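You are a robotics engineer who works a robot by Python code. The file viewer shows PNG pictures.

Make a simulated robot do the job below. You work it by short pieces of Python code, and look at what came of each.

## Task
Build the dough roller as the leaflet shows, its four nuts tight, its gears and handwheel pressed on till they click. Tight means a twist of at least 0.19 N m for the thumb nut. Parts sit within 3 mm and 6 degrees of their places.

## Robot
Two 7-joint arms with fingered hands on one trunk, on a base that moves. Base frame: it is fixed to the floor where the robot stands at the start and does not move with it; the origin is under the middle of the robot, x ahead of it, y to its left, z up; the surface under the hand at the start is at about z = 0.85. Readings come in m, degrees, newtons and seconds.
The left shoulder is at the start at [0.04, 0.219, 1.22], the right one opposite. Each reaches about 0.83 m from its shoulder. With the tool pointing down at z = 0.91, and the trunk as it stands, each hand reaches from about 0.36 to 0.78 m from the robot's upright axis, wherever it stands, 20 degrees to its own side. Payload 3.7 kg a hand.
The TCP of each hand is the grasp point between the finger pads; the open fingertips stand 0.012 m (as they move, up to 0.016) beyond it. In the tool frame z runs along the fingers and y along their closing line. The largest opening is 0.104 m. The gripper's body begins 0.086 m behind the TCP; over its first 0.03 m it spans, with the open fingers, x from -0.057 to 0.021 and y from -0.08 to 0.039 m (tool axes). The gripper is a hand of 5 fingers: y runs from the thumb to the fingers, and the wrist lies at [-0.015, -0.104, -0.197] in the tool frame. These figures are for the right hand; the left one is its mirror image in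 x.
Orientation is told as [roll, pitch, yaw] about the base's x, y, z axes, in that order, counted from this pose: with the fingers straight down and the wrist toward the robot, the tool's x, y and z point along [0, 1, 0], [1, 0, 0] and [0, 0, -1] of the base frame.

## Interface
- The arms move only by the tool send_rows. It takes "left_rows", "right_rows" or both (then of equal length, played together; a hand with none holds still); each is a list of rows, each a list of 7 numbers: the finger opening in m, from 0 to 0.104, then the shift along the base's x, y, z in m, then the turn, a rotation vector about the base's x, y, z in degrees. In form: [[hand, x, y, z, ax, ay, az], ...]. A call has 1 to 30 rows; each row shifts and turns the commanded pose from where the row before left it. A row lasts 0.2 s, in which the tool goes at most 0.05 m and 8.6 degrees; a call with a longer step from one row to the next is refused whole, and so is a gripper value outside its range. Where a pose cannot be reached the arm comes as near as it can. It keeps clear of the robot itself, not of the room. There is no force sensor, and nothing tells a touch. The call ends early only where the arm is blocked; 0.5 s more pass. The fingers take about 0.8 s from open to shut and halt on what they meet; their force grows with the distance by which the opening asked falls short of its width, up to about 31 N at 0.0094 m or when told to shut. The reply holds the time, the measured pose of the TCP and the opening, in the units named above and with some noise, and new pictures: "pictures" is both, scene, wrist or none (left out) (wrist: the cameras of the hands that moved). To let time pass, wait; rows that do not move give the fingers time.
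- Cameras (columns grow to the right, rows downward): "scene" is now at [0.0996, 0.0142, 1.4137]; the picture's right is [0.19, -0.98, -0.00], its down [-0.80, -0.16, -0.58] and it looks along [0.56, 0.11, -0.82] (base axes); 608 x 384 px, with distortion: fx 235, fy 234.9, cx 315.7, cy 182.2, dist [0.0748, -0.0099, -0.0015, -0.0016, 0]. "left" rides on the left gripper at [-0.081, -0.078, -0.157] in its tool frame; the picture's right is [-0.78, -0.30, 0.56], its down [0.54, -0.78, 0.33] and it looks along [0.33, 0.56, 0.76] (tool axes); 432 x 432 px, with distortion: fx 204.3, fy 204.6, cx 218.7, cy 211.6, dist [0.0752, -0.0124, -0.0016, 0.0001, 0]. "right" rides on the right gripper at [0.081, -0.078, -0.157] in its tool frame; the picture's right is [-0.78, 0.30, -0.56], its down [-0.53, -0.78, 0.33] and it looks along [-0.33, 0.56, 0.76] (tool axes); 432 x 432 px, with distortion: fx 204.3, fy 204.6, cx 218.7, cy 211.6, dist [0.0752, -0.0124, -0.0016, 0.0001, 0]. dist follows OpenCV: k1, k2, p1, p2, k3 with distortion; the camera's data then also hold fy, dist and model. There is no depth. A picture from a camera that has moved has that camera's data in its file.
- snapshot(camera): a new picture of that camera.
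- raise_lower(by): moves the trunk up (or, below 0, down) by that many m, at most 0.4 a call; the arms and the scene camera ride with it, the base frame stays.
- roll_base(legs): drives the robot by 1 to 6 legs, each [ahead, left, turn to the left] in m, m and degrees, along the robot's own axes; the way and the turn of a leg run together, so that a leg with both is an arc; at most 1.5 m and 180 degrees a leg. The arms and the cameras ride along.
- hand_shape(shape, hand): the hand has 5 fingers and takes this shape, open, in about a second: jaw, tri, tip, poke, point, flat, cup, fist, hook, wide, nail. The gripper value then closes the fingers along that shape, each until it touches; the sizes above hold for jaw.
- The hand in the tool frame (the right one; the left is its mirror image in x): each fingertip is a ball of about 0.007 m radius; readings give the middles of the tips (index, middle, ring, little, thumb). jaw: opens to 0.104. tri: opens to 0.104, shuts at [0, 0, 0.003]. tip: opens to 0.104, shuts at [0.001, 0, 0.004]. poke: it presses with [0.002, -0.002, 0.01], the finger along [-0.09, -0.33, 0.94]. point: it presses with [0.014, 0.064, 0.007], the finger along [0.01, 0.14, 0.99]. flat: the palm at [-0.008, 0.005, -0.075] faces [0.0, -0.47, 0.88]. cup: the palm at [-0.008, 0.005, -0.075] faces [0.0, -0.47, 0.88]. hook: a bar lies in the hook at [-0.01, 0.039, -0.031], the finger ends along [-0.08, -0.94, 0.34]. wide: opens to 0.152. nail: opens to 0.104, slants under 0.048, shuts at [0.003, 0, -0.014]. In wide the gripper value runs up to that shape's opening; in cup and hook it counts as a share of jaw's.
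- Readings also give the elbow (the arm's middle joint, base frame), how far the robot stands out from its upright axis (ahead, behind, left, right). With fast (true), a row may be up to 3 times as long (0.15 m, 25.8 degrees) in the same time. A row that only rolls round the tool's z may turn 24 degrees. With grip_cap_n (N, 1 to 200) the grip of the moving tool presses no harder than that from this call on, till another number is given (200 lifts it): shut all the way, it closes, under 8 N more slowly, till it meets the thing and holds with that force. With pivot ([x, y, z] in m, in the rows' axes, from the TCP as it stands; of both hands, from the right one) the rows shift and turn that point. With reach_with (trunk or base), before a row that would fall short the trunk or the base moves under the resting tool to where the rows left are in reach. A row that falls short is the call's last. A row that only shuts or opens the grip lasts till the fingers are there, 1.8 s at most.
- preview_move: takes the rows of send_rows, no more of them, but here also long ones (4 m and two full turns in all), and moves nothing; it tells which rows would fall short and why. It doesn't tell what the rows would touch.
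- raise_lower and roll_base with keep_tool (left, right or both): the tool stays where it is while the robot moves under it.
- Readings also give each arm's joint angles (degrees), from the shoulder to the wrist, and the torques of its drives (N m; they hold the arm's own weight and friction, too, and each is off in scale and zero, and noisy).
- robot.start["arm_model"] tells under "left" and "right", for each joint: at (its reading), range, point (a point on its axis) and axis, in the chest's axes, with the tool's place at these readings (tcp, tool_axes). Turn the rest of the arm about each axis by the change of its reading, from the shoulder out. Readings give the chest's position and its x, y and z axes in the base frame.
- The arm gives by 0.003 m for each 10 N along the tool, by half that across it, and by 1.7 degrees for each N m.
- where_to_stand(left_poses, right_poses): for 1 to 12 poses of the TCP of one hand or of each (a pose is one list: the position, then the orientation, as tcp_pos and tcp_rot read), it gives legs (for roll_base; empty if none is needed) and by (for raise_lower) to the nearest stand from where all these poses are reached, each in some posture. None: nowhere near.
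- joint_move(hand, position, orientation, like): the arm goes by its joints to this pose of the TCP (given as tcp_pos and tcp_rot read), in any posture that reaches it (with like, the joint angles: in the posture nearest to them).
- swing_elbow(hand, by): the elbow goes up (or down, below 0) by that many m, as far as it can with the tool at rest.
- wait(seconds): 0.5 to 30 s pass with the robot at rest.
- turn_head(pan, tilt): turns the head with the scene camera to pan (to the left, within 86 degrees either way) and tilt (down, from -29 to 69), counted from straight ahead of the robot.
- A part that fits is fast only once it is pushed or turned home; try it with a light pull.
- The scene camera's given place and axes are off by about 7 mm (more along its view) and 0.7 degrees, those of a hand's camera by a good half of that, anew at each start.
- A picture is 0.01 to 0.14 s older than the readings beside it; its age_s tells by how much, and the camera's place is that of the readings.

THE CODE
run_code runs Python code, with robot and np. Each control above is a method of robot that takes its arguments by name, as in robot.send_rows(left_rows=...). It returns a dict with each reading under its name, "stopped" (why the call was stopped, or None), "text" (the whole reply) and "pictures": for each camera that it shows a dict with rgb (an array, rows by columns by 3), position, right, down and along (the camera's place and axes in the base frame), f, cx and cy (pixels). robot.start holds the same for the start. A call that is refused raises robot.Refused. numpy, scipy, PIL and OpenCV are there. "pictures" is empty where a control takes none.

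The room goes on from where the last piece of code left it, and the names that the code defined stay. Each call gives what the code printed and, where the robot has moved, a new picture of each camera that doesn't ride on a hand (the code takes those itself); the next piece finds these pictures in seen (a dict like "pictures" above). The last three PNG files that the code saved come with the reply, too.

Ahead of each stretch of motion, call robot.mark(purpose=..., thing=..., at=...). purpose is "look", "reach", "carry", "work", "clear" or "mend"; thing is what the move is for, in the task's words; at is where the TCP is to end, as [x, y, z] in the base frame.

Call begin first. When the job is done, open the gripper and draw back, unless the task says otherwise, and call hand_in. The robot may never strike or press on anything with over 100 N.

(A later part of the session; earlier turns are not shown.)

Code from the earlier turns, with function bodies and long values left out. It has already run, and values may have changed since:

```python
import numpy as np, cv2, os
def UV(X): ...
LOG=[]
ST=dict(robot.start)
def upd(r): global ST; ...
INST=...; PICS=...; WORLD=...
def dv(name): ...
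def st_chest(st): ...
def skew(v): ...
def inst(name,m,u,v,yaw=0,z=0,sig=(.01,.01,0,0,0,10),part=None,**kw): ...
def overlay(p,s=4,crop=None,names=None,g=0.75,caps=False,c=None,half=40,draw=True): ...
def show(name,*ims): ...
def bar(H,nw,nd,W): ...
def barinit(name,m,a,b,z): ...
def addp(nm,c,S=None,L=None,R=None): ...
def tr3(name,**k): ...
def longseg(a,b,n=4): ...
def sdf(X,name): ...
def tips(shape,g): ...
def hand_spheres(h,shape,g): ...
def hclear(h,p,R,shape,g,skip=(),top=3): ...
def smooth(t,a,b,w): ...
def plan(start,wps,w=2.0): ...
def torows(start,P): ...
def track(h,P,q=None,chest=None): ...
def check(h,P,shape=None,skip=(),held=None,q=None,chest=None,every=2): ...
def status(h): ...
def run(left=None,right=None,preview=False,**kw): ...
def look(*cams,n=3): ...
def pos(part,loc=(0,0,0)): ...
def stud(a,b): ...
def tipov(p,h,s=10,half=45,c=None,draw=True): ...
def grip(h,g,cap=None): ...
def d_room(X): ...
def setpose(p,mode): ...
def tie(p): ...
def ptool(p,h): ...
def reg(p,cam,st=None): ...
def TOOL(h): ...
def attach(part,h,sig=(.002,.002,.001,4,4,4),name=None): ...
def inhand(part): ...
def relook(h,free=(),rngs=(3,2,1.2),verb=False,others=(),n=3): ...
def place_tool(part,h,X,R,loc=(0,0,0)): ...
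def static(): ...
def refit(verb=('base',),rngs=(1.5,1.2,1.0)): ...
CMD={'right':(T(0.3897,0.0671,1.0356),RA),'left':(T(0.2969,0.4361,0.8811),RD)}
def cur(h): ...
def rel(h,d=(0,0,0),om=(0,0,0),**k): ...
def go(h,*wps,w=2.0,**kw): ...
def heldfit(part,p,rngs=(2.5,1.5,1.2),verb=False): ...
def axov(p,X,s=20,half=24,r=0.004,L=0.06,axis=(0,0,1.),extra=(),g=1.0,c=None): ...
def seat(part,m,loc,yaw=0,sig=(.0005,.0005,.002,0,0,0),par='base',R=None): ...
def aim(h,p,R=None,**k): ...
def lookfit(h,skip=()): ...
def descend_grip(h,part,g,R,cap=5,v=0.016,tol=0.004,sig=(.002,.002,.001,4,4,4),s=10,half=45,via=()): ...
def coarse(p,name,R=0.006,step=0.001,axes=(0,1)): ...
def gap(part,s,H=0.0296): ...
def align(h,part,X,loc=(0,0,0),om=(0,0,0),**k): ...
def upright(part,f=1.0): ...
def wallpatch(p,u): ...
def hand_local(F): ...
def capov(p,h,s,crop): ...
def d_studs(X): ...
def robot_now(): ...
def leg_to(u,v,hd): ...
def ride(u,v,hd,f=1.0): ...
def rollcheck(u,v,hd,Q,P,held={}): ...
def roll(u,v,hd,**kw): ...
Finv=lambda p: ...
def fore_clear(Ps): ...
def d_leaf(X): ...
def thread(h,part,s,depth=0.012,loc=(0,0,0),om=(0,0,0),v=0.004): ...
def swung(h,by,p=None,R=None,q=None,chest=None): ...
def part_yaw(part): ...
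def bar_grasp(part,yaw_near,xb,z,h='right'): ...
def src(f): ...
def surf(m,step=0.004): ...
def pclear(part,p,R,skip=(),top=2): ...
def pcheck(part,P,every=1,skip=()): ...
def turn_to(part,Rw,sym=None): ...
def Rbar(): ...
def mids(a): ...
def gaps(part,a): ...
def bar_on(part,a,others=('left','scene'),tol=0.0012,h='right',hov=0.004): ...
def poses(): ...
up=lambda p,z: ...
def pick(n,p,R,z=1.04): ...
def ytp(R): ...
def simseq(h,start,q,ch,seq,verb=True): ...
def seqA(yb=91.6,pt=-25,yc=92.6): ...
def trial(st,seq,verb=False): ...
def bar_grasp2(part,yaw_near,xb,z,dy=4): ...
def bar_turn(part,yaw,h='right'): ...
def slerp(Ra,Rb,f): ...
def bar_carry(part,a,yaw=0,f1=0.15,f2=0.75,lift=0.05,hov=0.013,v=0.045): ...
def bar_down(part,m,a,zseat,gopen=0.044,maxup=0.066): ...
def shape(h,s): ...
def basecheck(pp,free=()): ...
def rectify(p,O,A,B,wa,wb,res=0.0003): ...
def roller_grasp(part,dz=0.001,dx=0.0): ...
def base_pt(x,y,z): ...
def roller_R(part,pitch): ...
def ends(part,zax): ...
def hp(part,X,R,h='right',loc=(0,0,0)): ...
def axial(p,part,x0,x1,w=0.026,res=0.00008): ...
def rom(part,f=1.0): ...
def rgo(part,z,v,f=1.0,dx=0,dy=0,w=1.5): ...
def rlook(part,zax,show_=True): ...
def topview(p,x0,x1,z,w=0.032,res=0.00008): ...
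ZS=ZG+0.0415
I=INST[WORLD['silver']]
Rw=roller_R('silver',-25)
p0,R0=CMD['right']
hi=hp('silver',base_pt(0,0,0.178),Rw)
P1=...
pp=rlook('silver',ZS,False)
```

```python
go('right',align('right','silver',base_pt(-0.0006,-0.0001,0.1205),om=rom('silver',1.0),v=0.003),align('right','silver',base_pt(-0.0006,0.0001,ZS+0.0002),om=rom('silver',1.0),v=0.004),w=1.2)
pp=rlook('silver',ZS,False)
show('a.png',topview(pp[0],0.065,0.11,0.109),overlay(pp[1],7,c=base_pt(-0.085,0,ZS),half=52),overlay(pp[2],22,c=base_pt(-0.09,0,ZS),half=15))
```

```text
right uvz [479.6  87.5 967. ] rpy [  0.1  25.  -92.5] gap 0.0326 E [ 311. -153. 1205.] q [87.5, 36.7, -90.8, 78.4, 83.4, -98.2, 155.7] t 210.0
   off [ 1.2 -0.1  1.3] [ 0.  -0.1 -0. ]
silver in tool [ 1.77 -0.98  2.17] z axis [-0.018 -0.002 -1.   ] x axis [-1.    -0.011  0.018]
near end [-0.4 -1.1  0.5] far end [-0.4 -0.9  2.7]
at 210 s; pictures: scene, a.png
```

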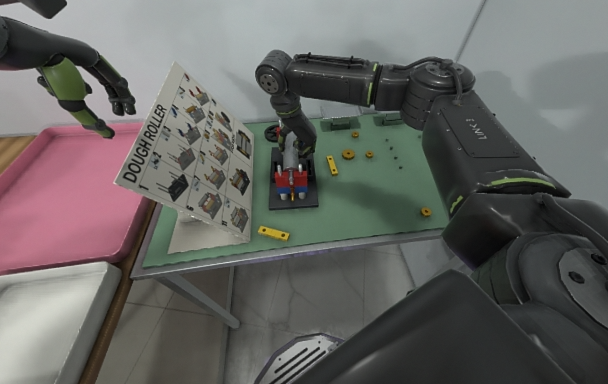

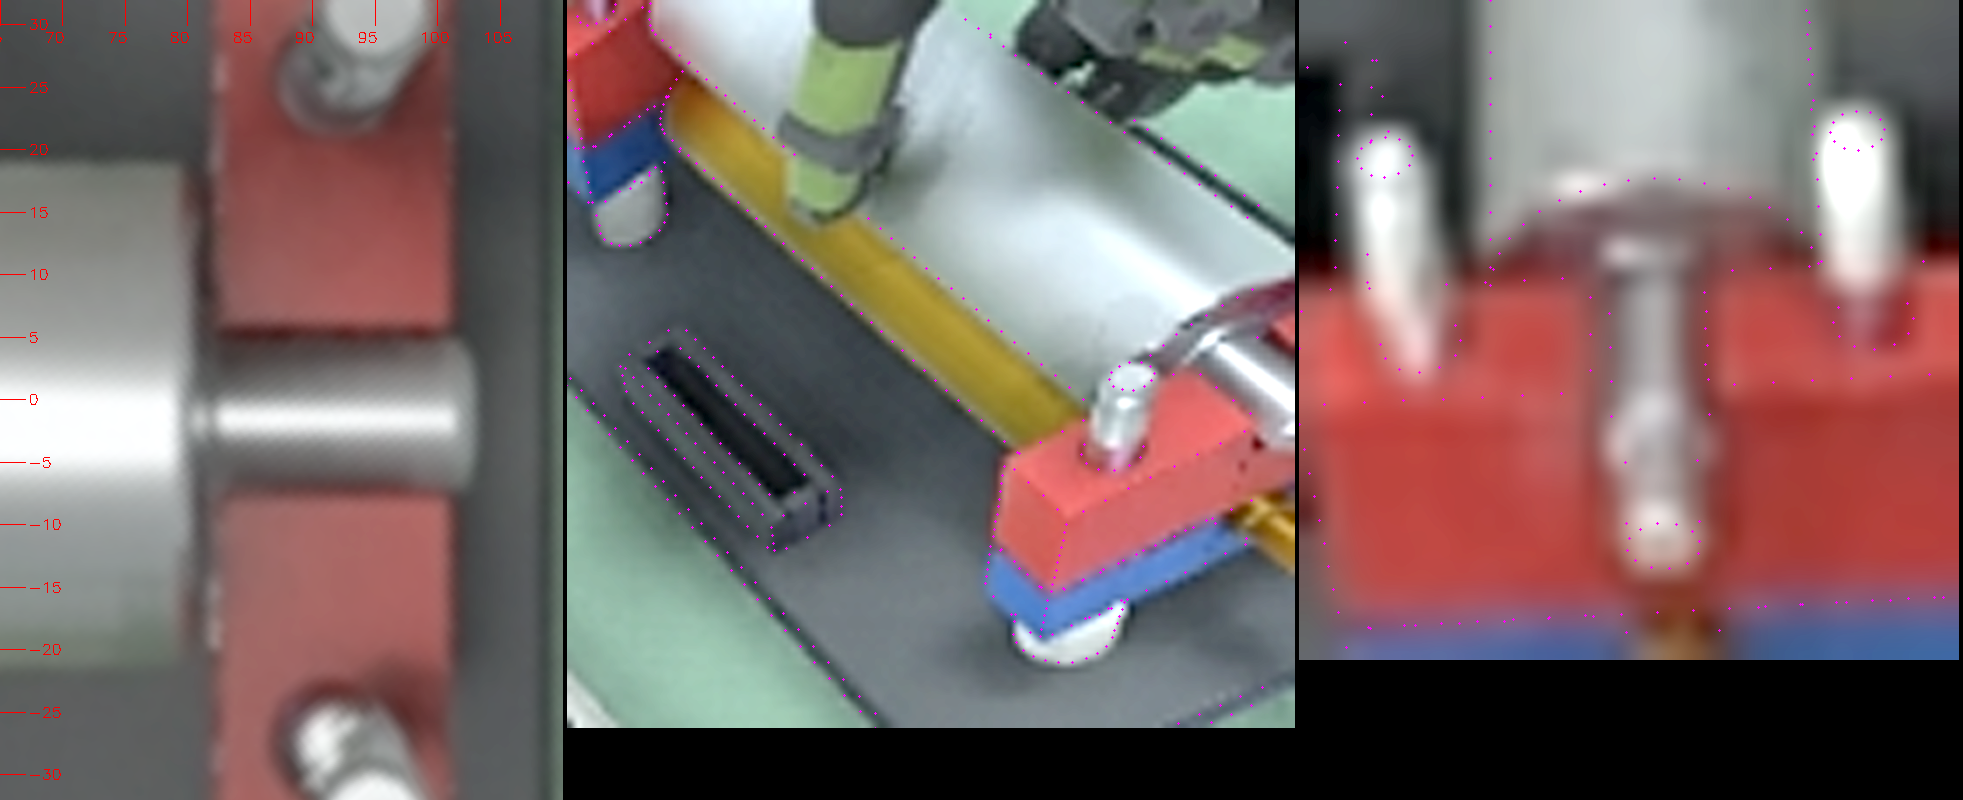

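```python
robot.mark(purpose='clear',thing='silver roller',at=[float(x) for x in CMD['right'][0]-CMD['right'][1][:,2]*0.05])
grip('right',0.058)
seat('silver','silver',(0,0,ZS),180,sig=(.001,.0005,.002,0,0.5,0.5))
pp=relook('right',['silver'],others=('left','scene'),verb=True); ends('silver',ZS)
show('a.png',topview(pp[0],0.065,0.11,0.109),overlay(pp[1],7,c=base_pt(-0.085,0,ZS),half=52),overlay(pp[2],22,c=base_pt(-0.09,0,ZS),half=15))
g2,R2,y2=bar_grasp('cap2',-25,0.0,0.0125); print(UV(g2)*1e3,y2,hclear('right',g2,R2,'tri',0.04,top=5))
p0,R0=CMD['right']; p1=p0-R0[:,2]*0.04; p2=up(p1,1.04)
P=plan(cur('right'),[dict(p=p1,v=0.025),dict(p=p2,v=0.035,R=slerp(R0,R2,0.1)),dict(p=up(0.12*p2+0.88*g2,1.02),R=slerp(R0,R2,0.85),g=0.04,v=0.04,a=8),dict(p=g2+[0,0,0.07],R=R2,v=0.035),dict(p=g2+[0,0,0.04],v=0.025)],w=2.5)
check('right',P); run(right=P,preview=True)
```

```text
right uvz [479.2  85.6 966.5] rpy [  0.1  24.9 -92.6] gap 0.0582 E [ 311. -153. 1205.] q [87.5, 36.7, -90.8, 78.3, 83.3, -98.1, 155.6] t 211.4
   tips [[0.0091, 0.0355, 0.0035], [-0.0076, 0.037, 0.004], [-0.0252, -0.0069, -0.0555], [-0.0364, -0.0092, -0.0624], [0.0001, -0.0388, 0.0026]]
silver_s43 uvz [483.   89.3 963. ] rpy [ -0.   -0.1 176.3] sd [0.1  0.11 0.35] [0.  0.2 0.1] n 204 mad 0.35
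near end [ 0.5 -0.6  0.2] far end [ 0.5 -0.4 -0.3]
[287.0719 155.5339 869.2664] -24.76348258681375 [(1.5, 'table', 'mid2'), (11.0, 'cap2', 'ix2'), (27.7, 'gold', 'mid1'), (32.6, 'base', 'ix2'), (40.3, 'leaflet', 'cam')]
0 [478.  86. 970.] g58 E [ 313. -154. 1206.] q [ 88.  37. -91.  78.  84. -98. 155.] arm [229. 298. 279. 287. 149.] [(10.3, 'silver', 'ix2'), (19.5, 'gold', 'mid2')] 
2 [ 478.   74. 1007.] g58 E [ 311. -164. 1223.] q [  91.   39.  -90.   80.   85. -102.  153.] arm [256. 288. 282. 303. 182.] [(27.1, 'silver', 'ix2'), (55.4, 'base', 'lit1')] 
4 [ 454.   81. 1036.] g55 E [ 310. -164. 1241.] q [  95.   39.  -91.   88.   83. -106.  148.] arm [255. 288. 318. 314. 203.] [(43.3, 'silver', 'ix2'), (59.0, 'base', 'mid2')] 
6 [ 406.  102. 1032.] g50 E [ 312. -154. 1244.] q [  96.   37.  -93.  100.   80. -107.  147.] arm [225. 298. 385. 316. 195.] [(20.2, 'base', 'mid2'), (32.5, 'silver', 'ix2')] 
8 [ 358.  124. 1026.] g45 E [ 315. -131. 1248.] q [  97.   32.  -95.  110.   77. -109.  147.] arm [198. 321. 411. 319. 202.] [(14.6, 'base', 'ix2'), (35.2, 'silver', 'ix2')] 
10 [ 315.  143. 1010.] g41 E [ 318.  -99. 1247.] q [  96.   27.  -98.  117.   73. -110.  146.] arm [179. 353. 408. 312. 207.] [(37.3, 'base', 'ix2'), (47.4, 'silver', 'mid2')] 
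12 [293. 153. 956.] g40 E [ 319.  -73. 1221.] q [  92.   22. -104.  120.   64. -108.  146.] arm [157. 361. 407. 254. 177.] [(37.4, 'silver', 'mid1'), (40.9, 'red1', 'ix1')] 
14 [287. 156. 914.] g40 E [ 318.  -62. 1198.] q [  88.   20. -109.  118.   58. -105.  147.] arm [141. 361. 408. 212. 153.] [(27.4, 'gold', 'mid1'), (38.5, 'cap2', 'mid2')] 
15 [287. 156. 909.] g40 E [ 317.  -61. 1195.] q [  87.   20. -110.  118.   58. -105.  147.] arm [139. 361. 409. 207. 150.] [(25.3, 'gold', 'mid1'), (34.2, 'cap2', 'mid2')] 
16 rows: every row is in reach
at 211 s; pictures: scene, a.png
```

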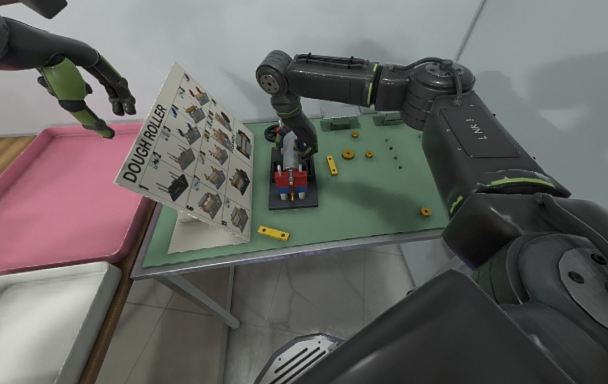

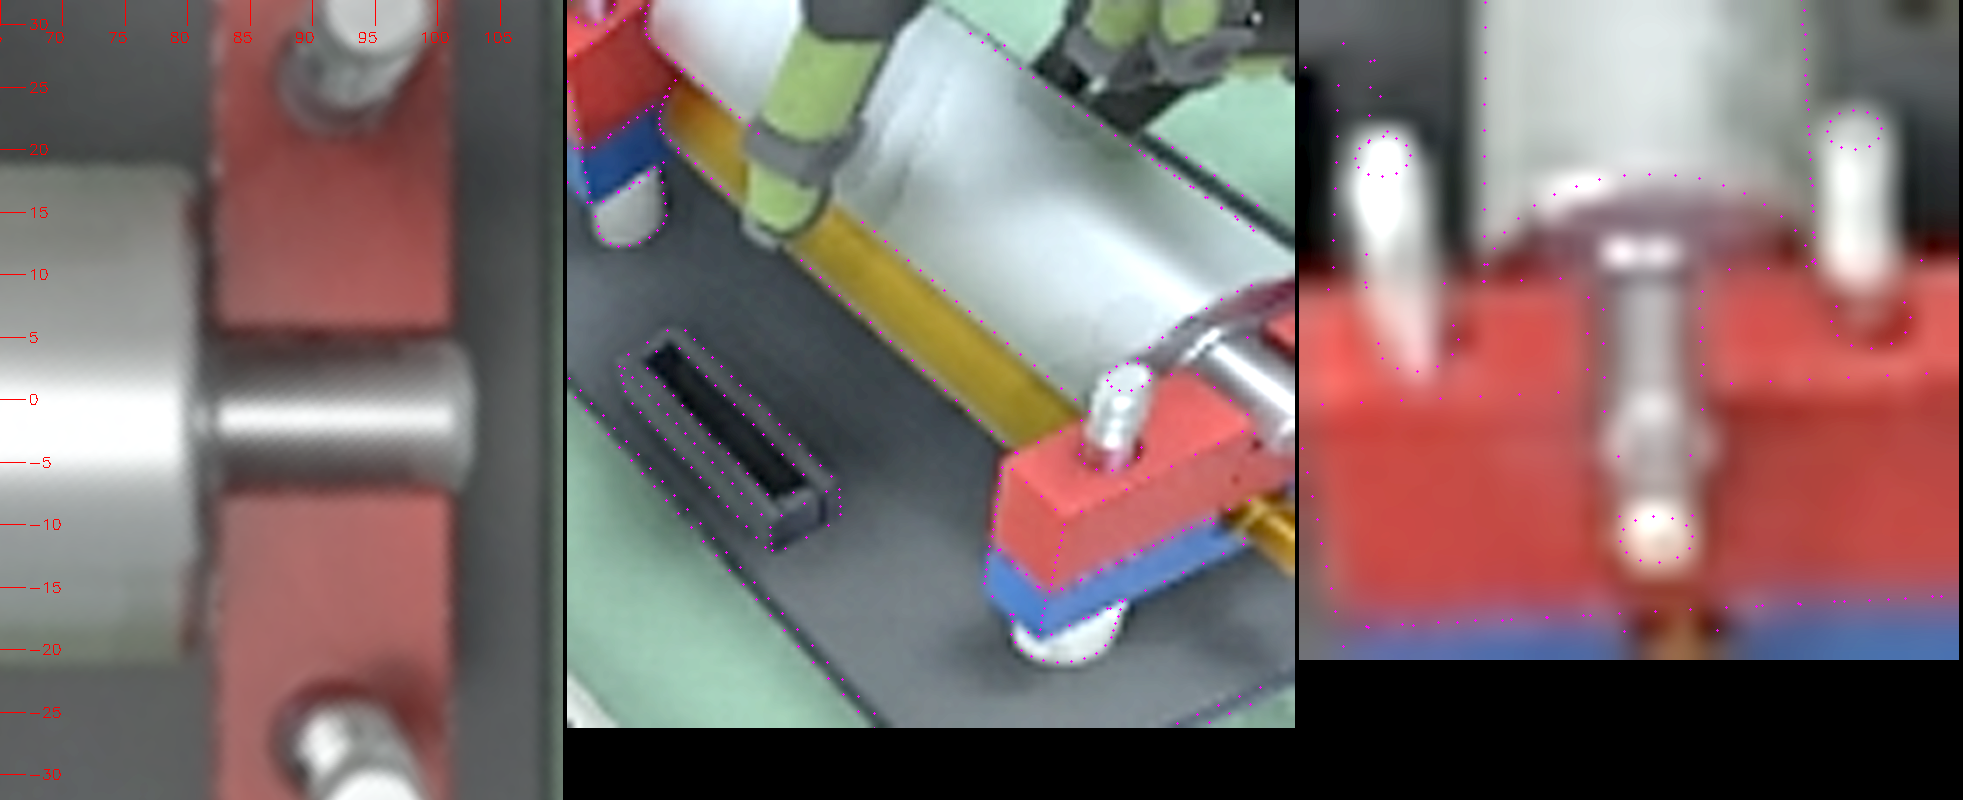

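```python
p2=up(p1,1.048)
P=plan(cur('right'),[dict(p=p1,v=0.025),dict(p=p2,v=0.035,R=slerp(R0,R2,0.1)),dict(p=up(0.12*p2+0.88*g2,1.03),R=slerp(R0,R2,0.85),g=0.04,v=0.04,a=8),dict(p=g2+[0,0,0.07],R=R2,v=0.035),dict(p=g2+[0,0,0.035],v=0.025)],w=2.5)
print([hclear('right',p,R,'tri',g,top=1)[0][0] for p,R,g in P]); run(right=P,preview=True)
robot.mark(purpose='reach',thing='yellow cap',at=[float(x) for x in g2])
run(right=P)
ps=relook('right',['cap2'],verb=True,others=('left','scene'))
g2,R2,y2=bar_grasp('cap2',-25,0.0,0.0125)
show('r.png',tipov(ps[0],'right',7,60,c=g2),overlay(ps[0],2))
```

```text
[10.3, 14.0, 26.5, 42.3, 50.2, 47.2, 31.7, 21.5, 24.4, 25.8, 38.2, 43.8, 40.4, 37.0, 32.1, 25.1, 23.6]
17 rows: every row is in reach
right uvz [289.3 157.1 905.3] rpy [  0.2  -0.2 -24.8] gap 0.0386 E [ 316.  -43. 1235.] q [94.4, 16.1, -118.2, 117.4, 62.2, -96.8, 152.1] t 216.0
   off [2.2 1.6 1. ] [ 0.1 -0.2 -0. ]
cap2 uvz [287.4 156.  856.8] rpy [-0.  -0.  65.3] sd [0.14 0.18 0.  ] [0.  0.  0.3] n 134 mad 0.11
at 216 s; pictures: scene, r.png
```

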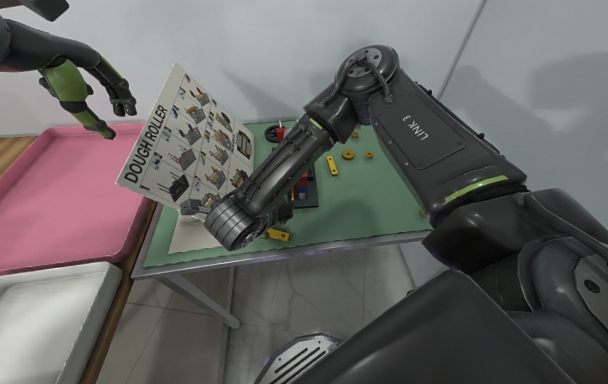

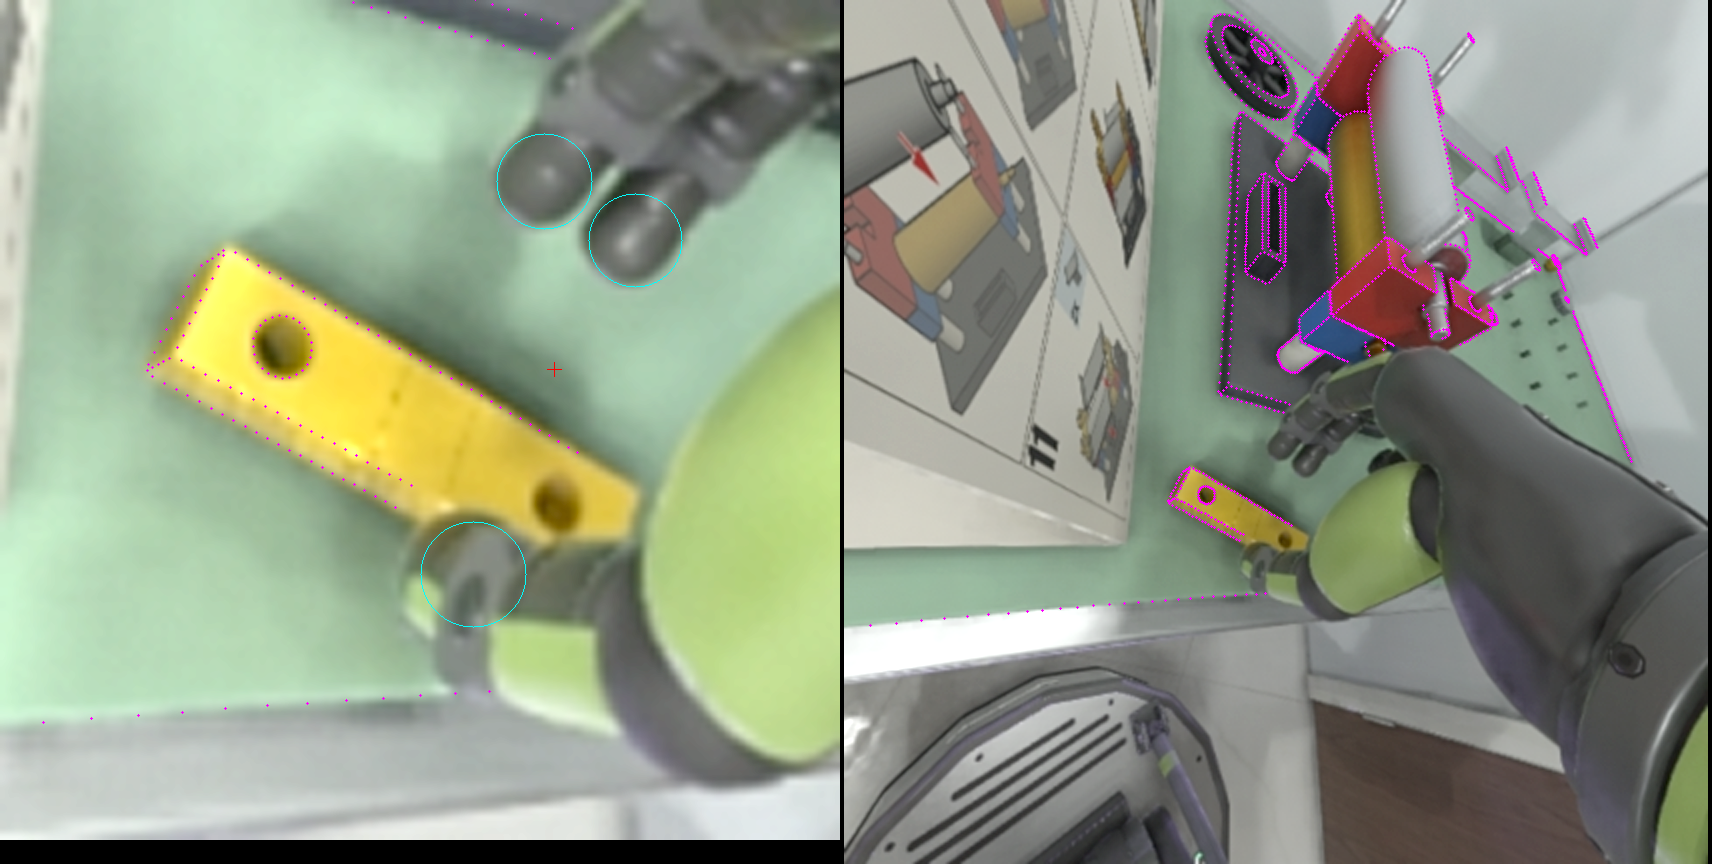

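```python
g2,R2,y2=bar_grasp('cap2',-25,0.0,0.0120)
q=descend_grip('right','cap2',g2,R2,cap=6,s=8,half=55,v=0.012,tol=0.003)
```

```text
right uvz [286.4 155.9 871.2] rpy [  0.3  -0.2 -24.8] gap 0.0393 E [ 314.  -39. 1209.] q [89.9, 15.2, -120.7, 114.9, 57.6, -95.3, 153.6] t 217.4
   off [0.9 1.7 3.4] [ 0.2 -0.3 -0.1]
goal in tool [-0.2  0.4  1.9]
right uvz [284.9 157.3 871.1] rpy [  0.    0.3 -24.6] gap 0.0257 E [ 314.  -39. 1209.] q [89.9, 15.2, -120.5, 114.8, 58.1, -95.0, 153.0] t 218.1
   tips [[0.0095, 0.019, 0.0032], [-0.0078, 0.0201, 0.0041], [-0.0252, -0.0081, -0.0545], [-0.0364, -0.0086, -0.0619], [-0.0004, -0.0247, 0.0038]]
cap2 in tool [-1.01  3.39 14.33] z axis [ 0.001 -0.01  -1.   ] x axis [1.    0.001 0.001]
cap2 in tool [-1.27  2.33 14.45] z axis [ 0.011 -0.031 -0.999] x axis [1.    0.003 0.011]
at 219 s; pictures: scene, r.png
```

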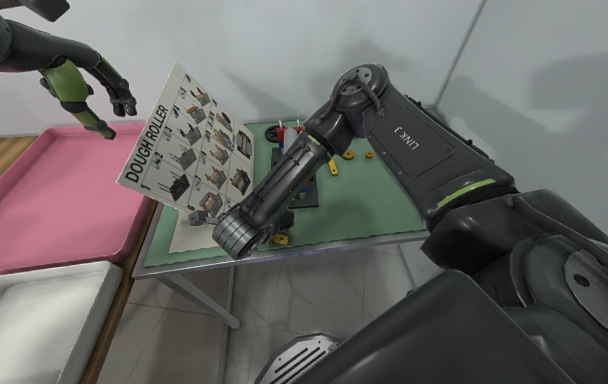

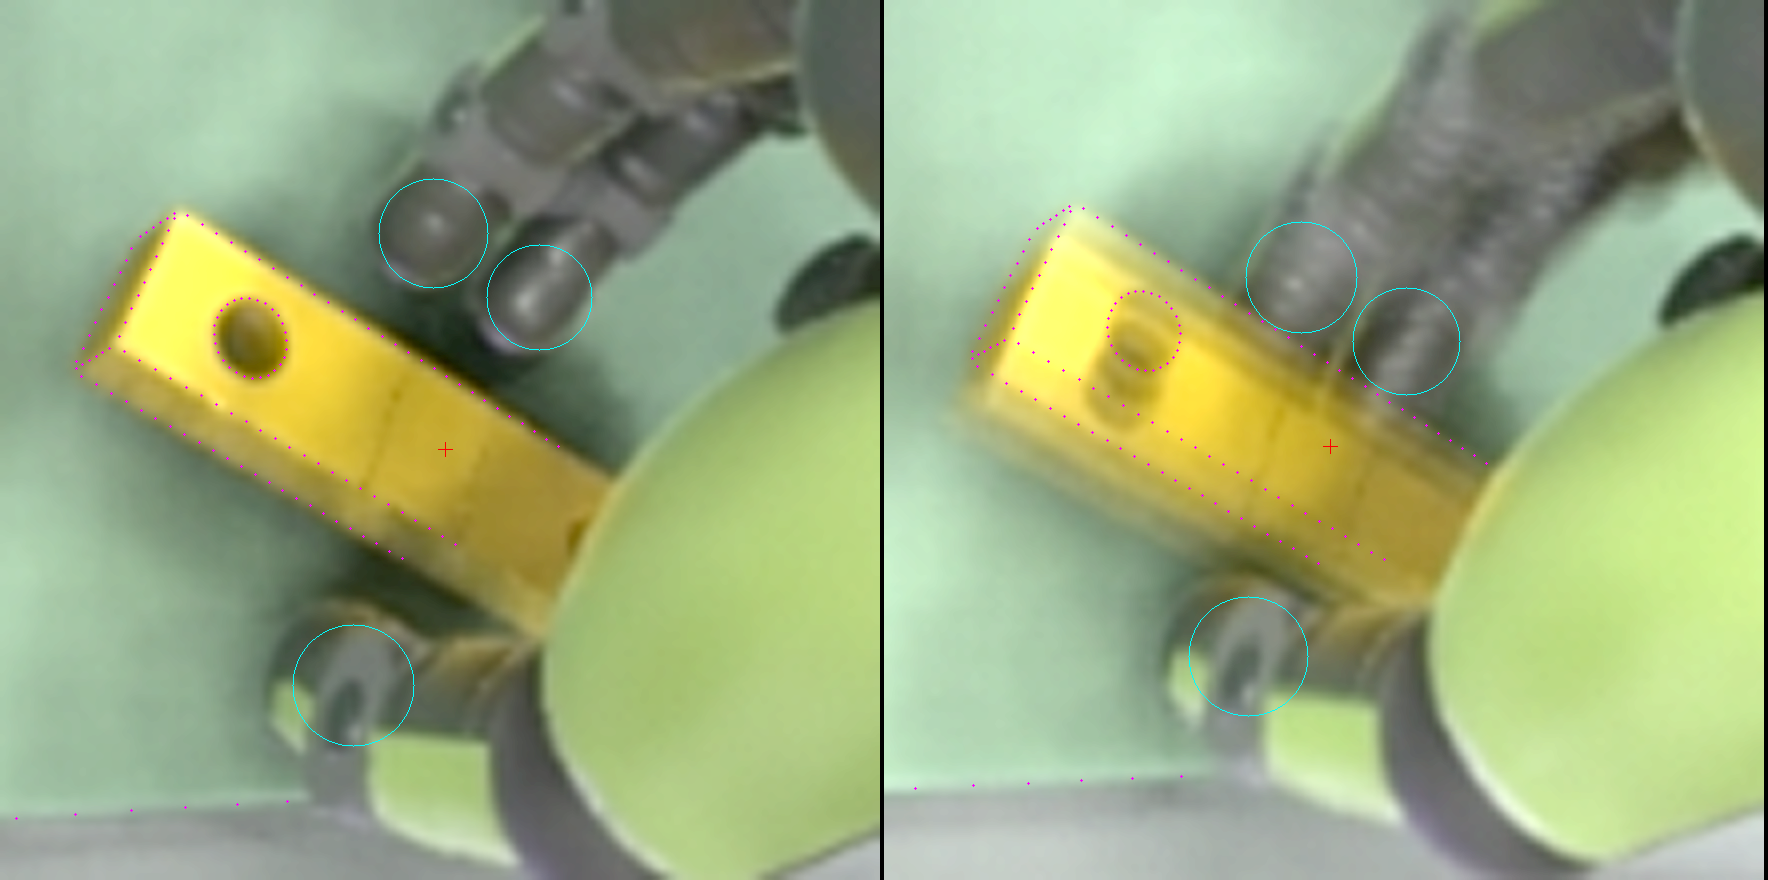

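```python
PICS.pop()
upd(robot.wait(seconds=0.5)); status('right'); print(ST['right_fingertips'],ST['right_joint torques'])
q=lookfit('right',['cap2']); q['inst'].append(WORLD['cap2'])
I=INST[WORLD['cap2']]; I['sig'][1]=0.005; coarse(q,WORLD['cap2'],R=0.008)
heldfit('cap2',q,(3,2,1.2)); status('right'); show('r.png',tipov(q,'right',8,55),tipov(q,'right',8,55,draw=False))
for L in LOG[-5:]: print(L['t'],L['right_tcp_pos'],L['right_tcp_rot'],L['right_joint torques'])
```

```text
right uvz [283.5 157.7 871.2] rpy [  0.2   0.4 -24.6] gap 0.0083 E [ 314.  -39. 1209.] q [89.9, 15.2, -120.4, 114.8, 58.2, -94.9, 152.9] t 219.3
[[0.0092, 0.0065, 0.0036], [-0.0086, 0.0071, 0.0044], [-0.0252, -0.0074, -0.0579], [-0.0358, -0.0084, -0.0639], [0.0005, -0.0225, 0.005]] [10.27, 0.81, 1.66, -0.26, -0.24, -0.89, 0.09]
cap2 in tool [-1.3  -7.06 13.86] z axis [ 0.004 -0.06  -0.998] x axis [1.    0.018 0.003]
right uvz [284.5 158.3 871.2] rpy [  0.    0.6 -24.6] gap 0.0083 E [ 314.  -39. 1209.] q [89.9, 15.2, -120.4, 114.8, 58.2, -94.9, 152.9] t 219.3
211.4 [0.4579, 0.1651, 0.9665] [0.1, 24.9, -82.9] [14.39, -1.02, 5.65, 1.1, -0.09, -0.16, 0.15]
216.0 [0.2587, 0.2036, 0.9053] [0.2, -0.2, -15.1] [12.09, -0.69, 4.38, 0.77, -0.25, -0.55, 0.11]
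217.4 [0.256, 0.2019, 0.8712] [0.3, -0.2, -15.1] [10.1, -0.85, 3.43, 1.31, 0.03, 0.13, 0.1]
218.1 [0.2543, 0.2031, 0.8711] [0.0, 0.3, -14.9] [10.56, 0.47, 2.11, 0.33, 0.03, -0.56, -0.04]
219.3 [0.2529, 0.2032, 0.8712] [0.2, 0.4, -14.9] [10.27, 0.81, 1.66, -0.26, -0.24, -0.89, 0.09]
at 219 s; pictures: scene, r.png
```

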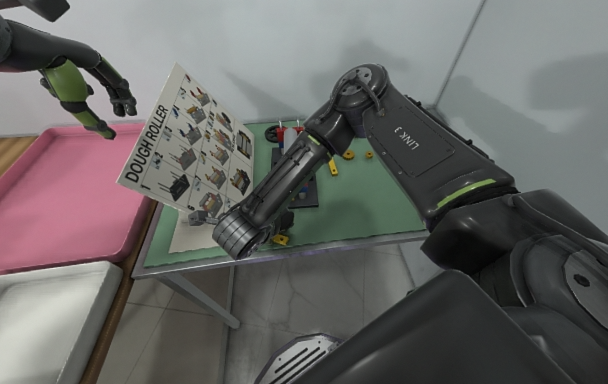

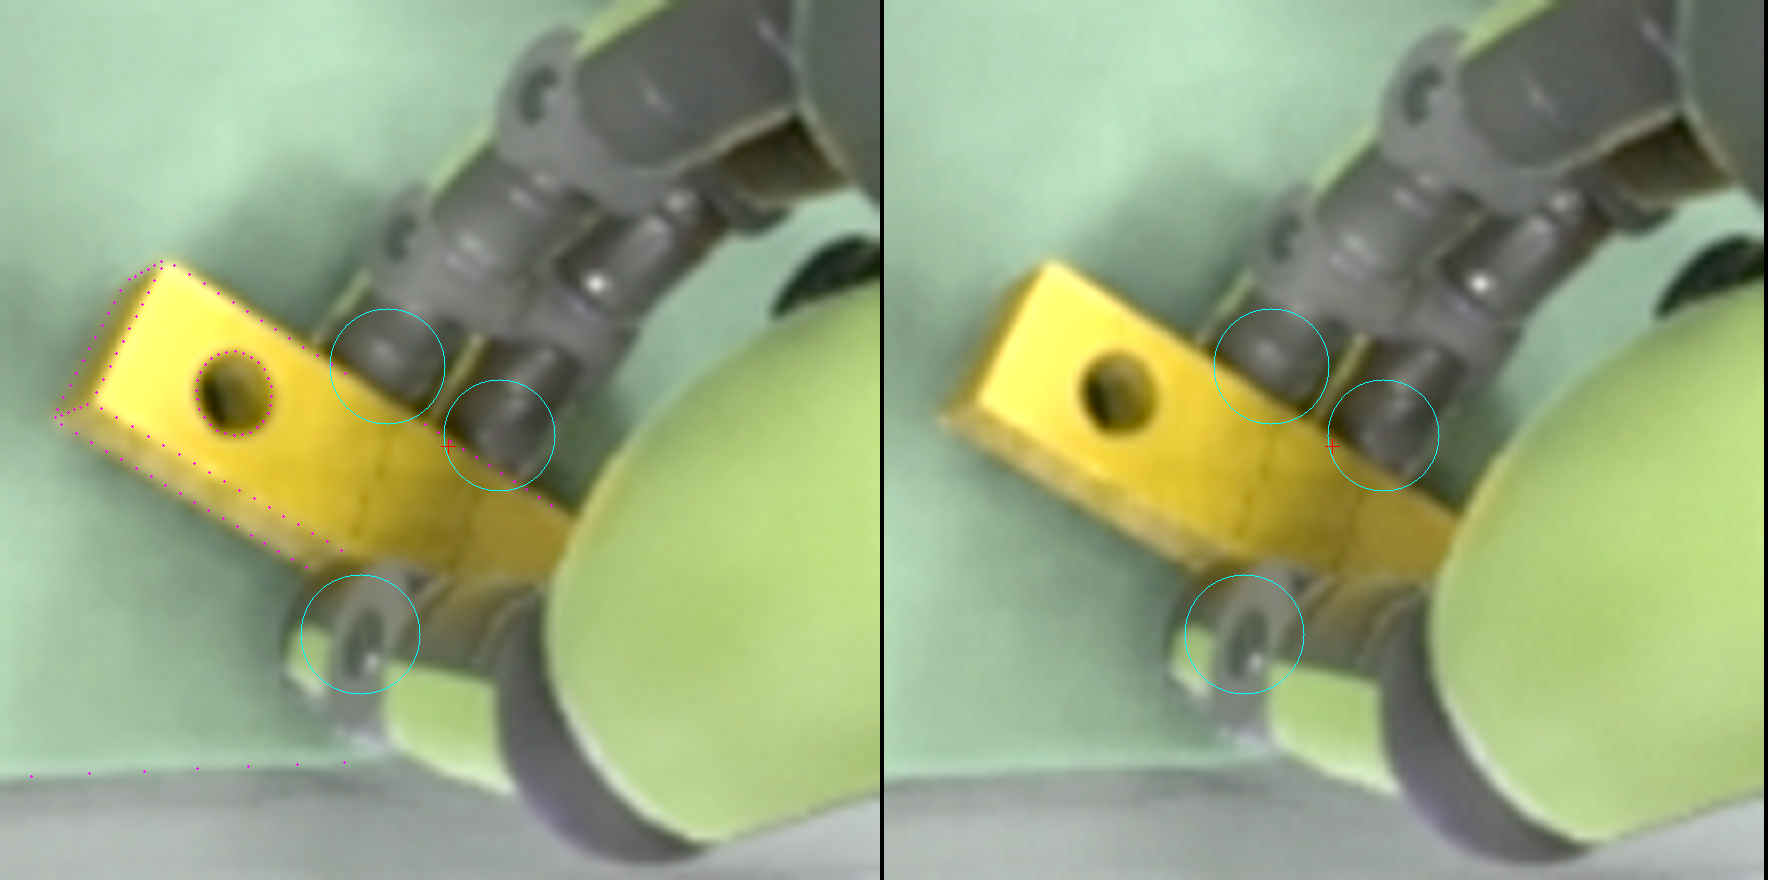

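```python
robot.mark(purpose='carry',thing='yellow cap',at=[float(x) for x in mids(-1)+[0,0,-0.018]])
go('right',rel('right',(0,0,0.024),v=0.008),w=1.2)
print(ST['right_fingertips'],ST['right_joint torques'])
q=lookfit('right',['cap2']); q['inst'].append(WORLD['cap2']); coarse(q,WORLD['cap2'],R=0.006)
ps=look('scene'); heldfit('cap2',q,(3,2,1.2)); show('r.png',tipov(q,'right',8,55),overlay(ps,16,c=pos('cap2'),half=28))
```

```text
right uvz [286.8 154.9 892.2] rpy [ -0.2   0.  -24.7] gap 0.0063 E [ 312.  -43. 1223.] q [92.9, 16.0, -119.1, 117.0, 60.9, -96.4, 152.5] t 220.8
   off [1.3 0.8 0.4] [-0.2  0.1 -0. ]
[[0.0096, 0.0076, 0.0046], [-0.0083, 0.0085, 0.0041], [-0.025, -0.0049, -0.0652], [-0.0368, -0.0048, -0.071], [-0.0012, -0.0195, 0.0033]] [12.37, -0.38, 4.55, 1.07, -0.29, -0.5, 0.12]
cap2 in tool [-1.09 -6.03 14.21] z axis [-0.017  0.028 -0.999] x axis [ 1.    -0.018 -0.018]
at 221 s; pictures: scene, r.png
```

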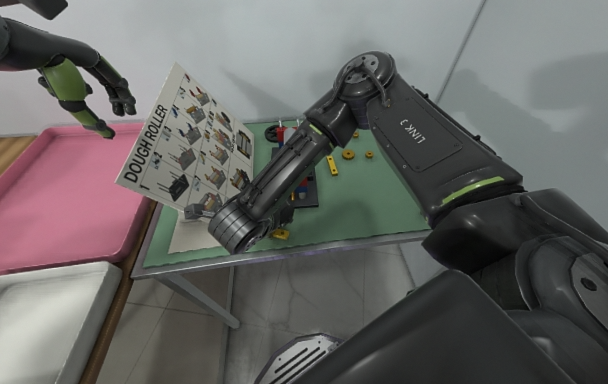

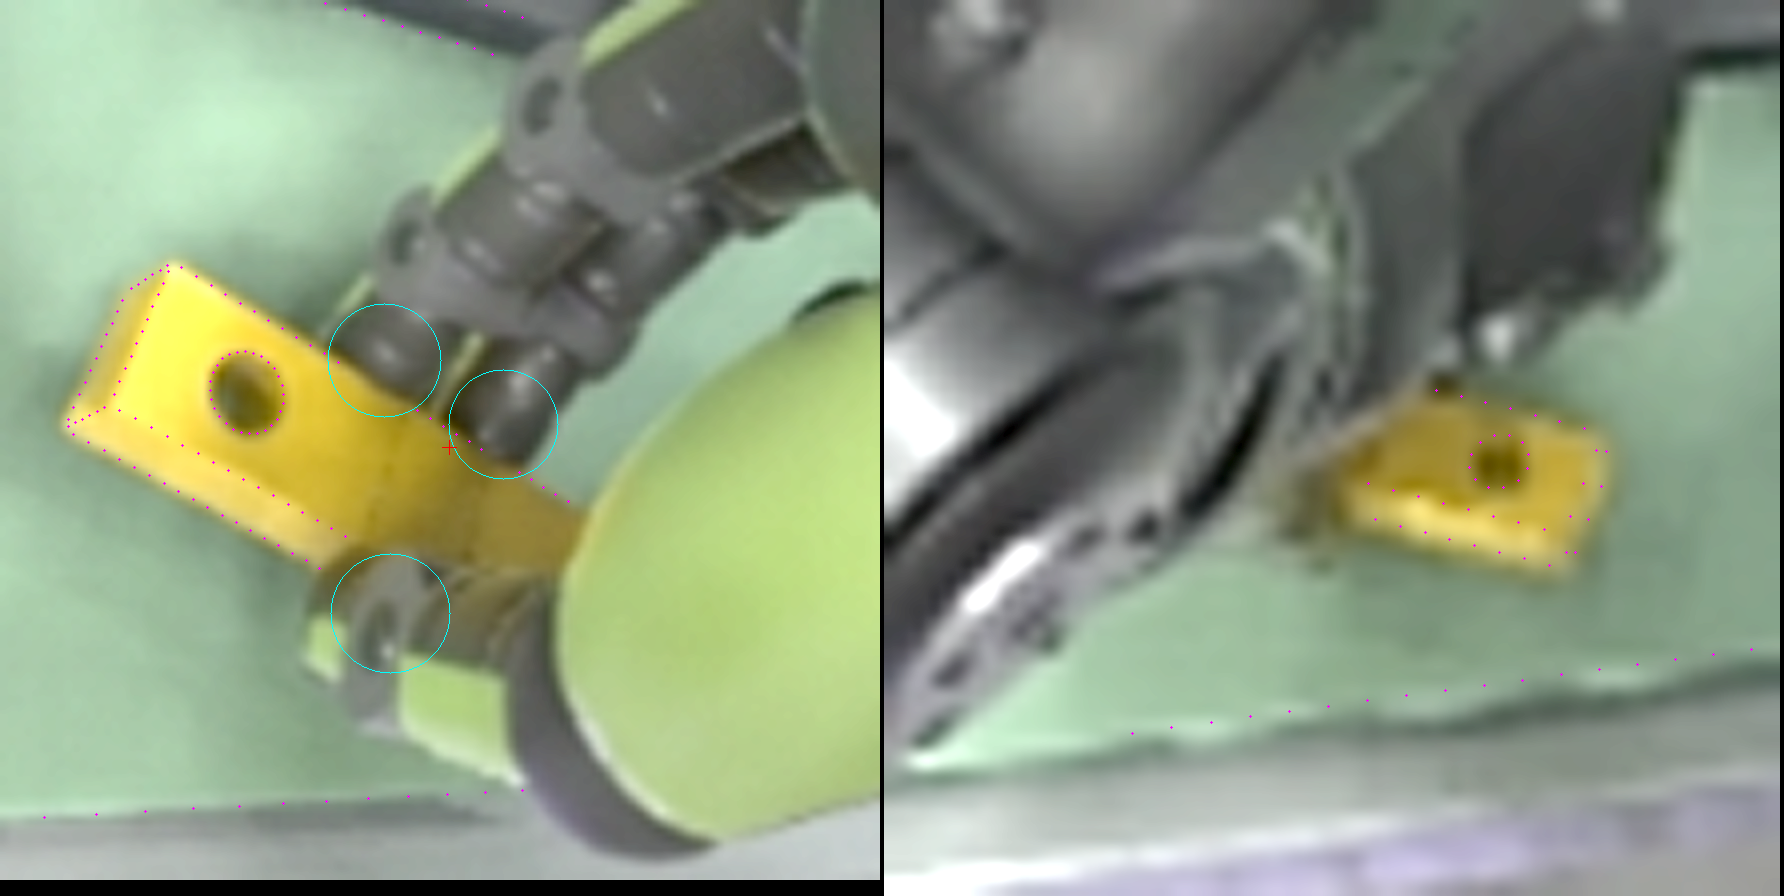

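```python
w=align('right','cap2',mids(-1)+[0,0,0.012],om=bar_turn('cap2',0)*[0.3,0.3,1],v=0.028); p0,R0=CMD['right']
P=plan(cur('right'),[dict(p=up(0.8*p0+0.2*w['p'],w['p'][2]+0.012),R=slerp(R0,w['R'],0.6),v=0.035),w],w=2.2)
check('right',P,held=0.016); pcheck('cap2',P)
mn=min(min(hclear('right',p,R,'tri',0.016,top=1)[0][0],pclear('cap2',p,R)[0][0]) for p,R,g in P); print(mn)
if mn>8:
    run(right=P)
    pp=relook('right',others=('left','scene'))
    heldfit('cap2',pp,(3,2,1.2),verb=True); gaps('cap2',-1); print(ST['right_fingertips'])
    show('r.png',overlay(pp[0],8,c=mids(-1)+[0,0,0.02],half=55),overlay(pp[1],10,c=mids(-1),half=44))
```

```text
0 [286. 154. 898.] g0 E [ 315.  -44. 1228.] q [  93.   17. -119.  118.   61.  -96.  152.] arm [137. 362. 411. 197. 160.] [(28.2, 'gold', 'mid1'), (30.6, 'table', 'mid2')] 
2 [294. 150. 948.] g0 E [ 315.  -66. 1265.] q [ 100.   20. -116.  122.   65.  -96.  145.] arm [164. 362. 411. 245. 192.] [(39.2, 'silver', 'mid1'), (44.2, 'red1', 'ix1')] 
4 [ 304.  144. 1010.] g0 E [ 307.  -97. 1305.] q [ 108.   25. -111.  125.   70.  -96.  136.] arm [202. 355. 419. 306. 228.] [(53.8, 'base', 'mid1'), (64.0, 'silver', 'mid2')] 
6 [ 333.  129. 1035.] g0 E [ 300. -137. 1317.] q [ 112.   32. -111.  125.   69.  -93.  124.] arm [225. 315. 426. 330. 231.] [(45.0, 'base', 'ix2'), (62.5, 'silver', 'mid2')] 
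8 [ 376.  105. 1029.] g0 E [ 294. -178. 1307.] q [ 112.   40. -114.  122.   63.  -86.  112.] arm [243. 274. 432. 324. 203.] [(18.4, 'base', 'ix2'), (37.5, 'silver', 'mid2')] 
10 [ 395.   96. 1027.] g0 E [ 290. -192. 1302.] q [ 112.   43. -115.  120.   62.  -83.  107.] arm [252. 260. 436. 321. 191.] [(24.3, 'base', 'mid2'), (33.7, 'silver', 'mid2')] 
part: [(0, 26.4, 'table'), (1, 45.5, 'leaflet'), (2, 60.6, 'gold'), (3, 65.8, 'gold'), (4, 73.0, 'silver'), (5, 72.3, 'silver'), (6, 57.0, 'base'), (7, 34.4, 'base'), (8, 16.2, 'base'), (9, 11.3, 'base'), (10, 10.8, 'base')]
10.8
right uvz [ 395.    94.8 1025.8] rpy [-0.4 -0.8 -4.9] gap 0.0067 E [ 288. -192. 1305.] q [112.0, 42.5, -115.0, 120.9, 61.8, -83.5, 107.7] t 224.1
   off [ 0.2 -0.8 -0.8] [-0.1 -0.3 -0.2]
cap2_h44 uvz [ 389.2   95.  1013. ] rpy [ 0.5  0.6 85.2] sd [0.28 0.36 0.55] [1.1 0.9 0.6] n 136 mad 0.15
cap2 in tool [-0.97 -6.2  13.6 ] z axis [ 0.003  0.021 -1.   ] x axis [ 1.    -0.001  0.003]
holes - studs [array([-0.93, -0.85, 11.69]), array([-1.92, -0.77, 12.23])] turn needed [ 0.55 -0.57  1.1 ]
[[0.0096, 0.0076, 0.0046], [-0.0085, 0.008, 0.0035], [-0.0249, -0.0042, -0.0655], [-0.0368, -0.0048, -0.071], [-0.0012, -0.0195, 0.0033]]
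at 224 s; pictures: scene, r.png
```

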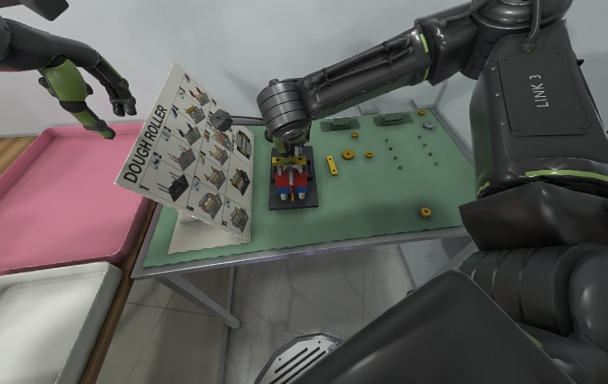

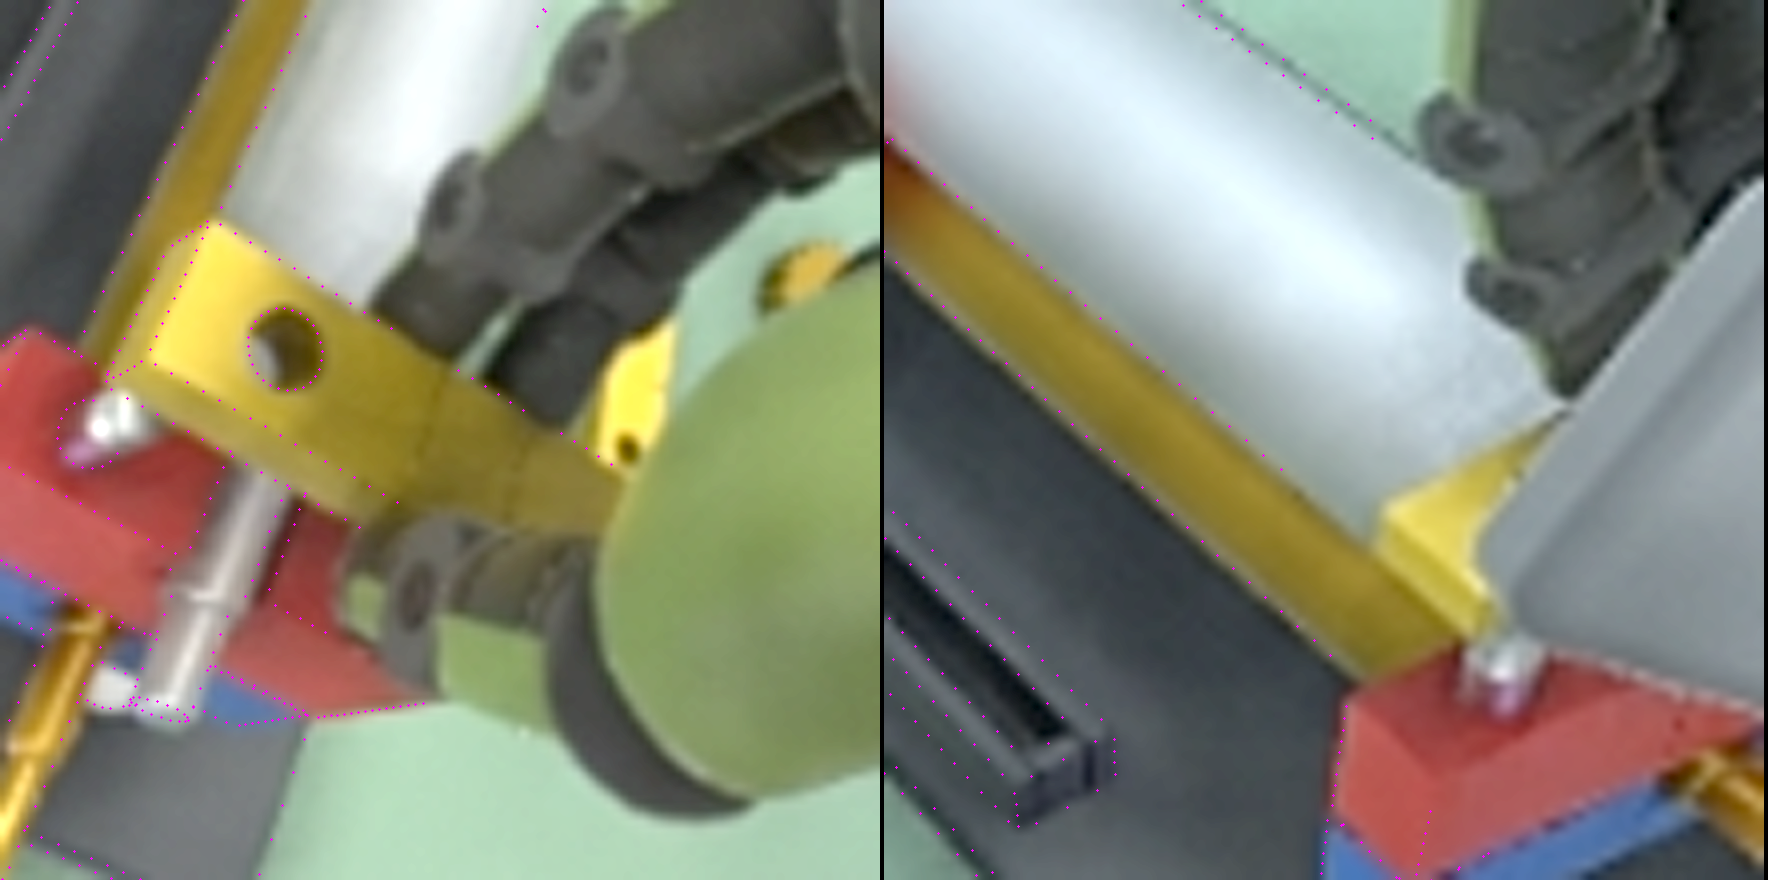

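```python
def cap_on(part,a,depth=0.018):
    s=mids(a); h='right'
    go(h,align(h,part,s+[0,0,0.004],om=turn_to(part,Rbar(),1)*[0.5,0.5,1],v=0.005),w=1)
    pp=relook(h,others=('left','scene')); heldfit(part,pp); gaps(part,a)
    if np.linalg.norm((pos(part)-s)[:2])>0.003: print('too far off'); return
    p,ok=thread(h,part,s,depth,om=turn_to(part,Rbar(),1)*[0,0,1]); gaps(part,a); im1=overlay(p,8,c=s,half=55)
    if not ok: show('r.png',im1); return
    robot.mark(purpose='clear',thing='yellow cap',at=[float(x) for x in CMD[h][0]])
    grip(h,0.04); seat(part,'cap',(a*dv('sl')/2,0,0.1125),90,sig=(.0005,.0005,.004,1,1,1))
    pr,pl,ps=relook(h,[part],others=('left','scene'),verb=True); print(INST[WORLD[part]]['t']*1e3)
    show('r.png',im1,overlay(pr,8,c=s,half=55)); show('l.png',overlay(pl,10,c=pos(part),half=44),overlay(ps,14,c=pos(part),half=32))
w=align('right','cap2',mids(-1)+[0,0,-0.018]); print(hclear('right',w['p'],w['R'],'tri',0.012),hclear('right',w['p'],w['R'],'tri',0.04))
cap_on('cap2',-1)
```

```text
[(4.0, 'silver', 'mid2'), (14.1, 'base', 'ix2'), (17.5, 'red1', 'thb2')] [(4.3, 'silver', 'mid2'), (20.8, 'red1', 'thb2'), (22.3, 'base', 'thb2')]
right uvz [ 395.8   97.  1018.3] rpy [-0.1 -0.7 -3.7] gap 0.0067 E [ 290. -194. 1298.] q [110.9, 42.8, -115.3, 120.7, 60.3, -82.0, 107.1] t 224.9
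   off [-0.4  0.6 -0.3] [-0.1  0.1 -0.1]
cap2 in tool [-0.98 -6.09 13.9 ] z axis [-0.008  0.024 -1.   ] x axis [ 1.    -0.013 -0.008]
holes - studs [array([-0.51,  0.16,  3.64]), array([0.22, 0.12, 3.36])] turn needed [-0.35 -0.79 -0.81]
right uvz [397.   94.6 998.5] rpy [-0.2 -0.6 -4.2] gap 0.0067 E [ 296. -190. 1289.] q [108.1, 42.4, -116.3, 120.5, 57.2, -81.5, 109.3] t 226.8
   off [ 0.7 -1.7  1.4] [-0.2  0.2  0.2]
cap2 in tool [-0.97 -6.   14.32] z axis [-0.003  0.035 -0.999] x axis [ 1.    -0.011 -0.004]
slip [0.  0.1 0.4] now [ -0.2  -0.2 -17.9]
holes - studs [array([ -0.28,  -0.16, -17.88]), array([ -0.13,  -0.17, -17.96])] turn needed [-0.17 -1.38 -0.17]
right uvz [397.2  96.2 998.4] rpy [-0.2 -0.6 -4.2] gap 0.0393 E [ 296. -192. 1286.] q [108.1, 42.5, -116.3, 120.6, 57.1, -81.5, 109.2] t 228.3
   tips [[0.0086, 0.0271, 0.0038], [-0.0086, 0.0275, 0.0032], [-0.0247, -0.0065, -0.0565], [-0.0351, -0.0091, -0.0618], [0.0, -0.0277, 0.0032]]
cap2_s45 uvz [390.7  95.9 970.5] rpy [ 0.6  0.  86.2] sd [0.32 0.25 0.67] [0.7 0.8 0.5] n 112 mad 0.17
[-92.0304   0.0909 113.7536]
at 228 s; pictures: scene, r.png, l.png
```

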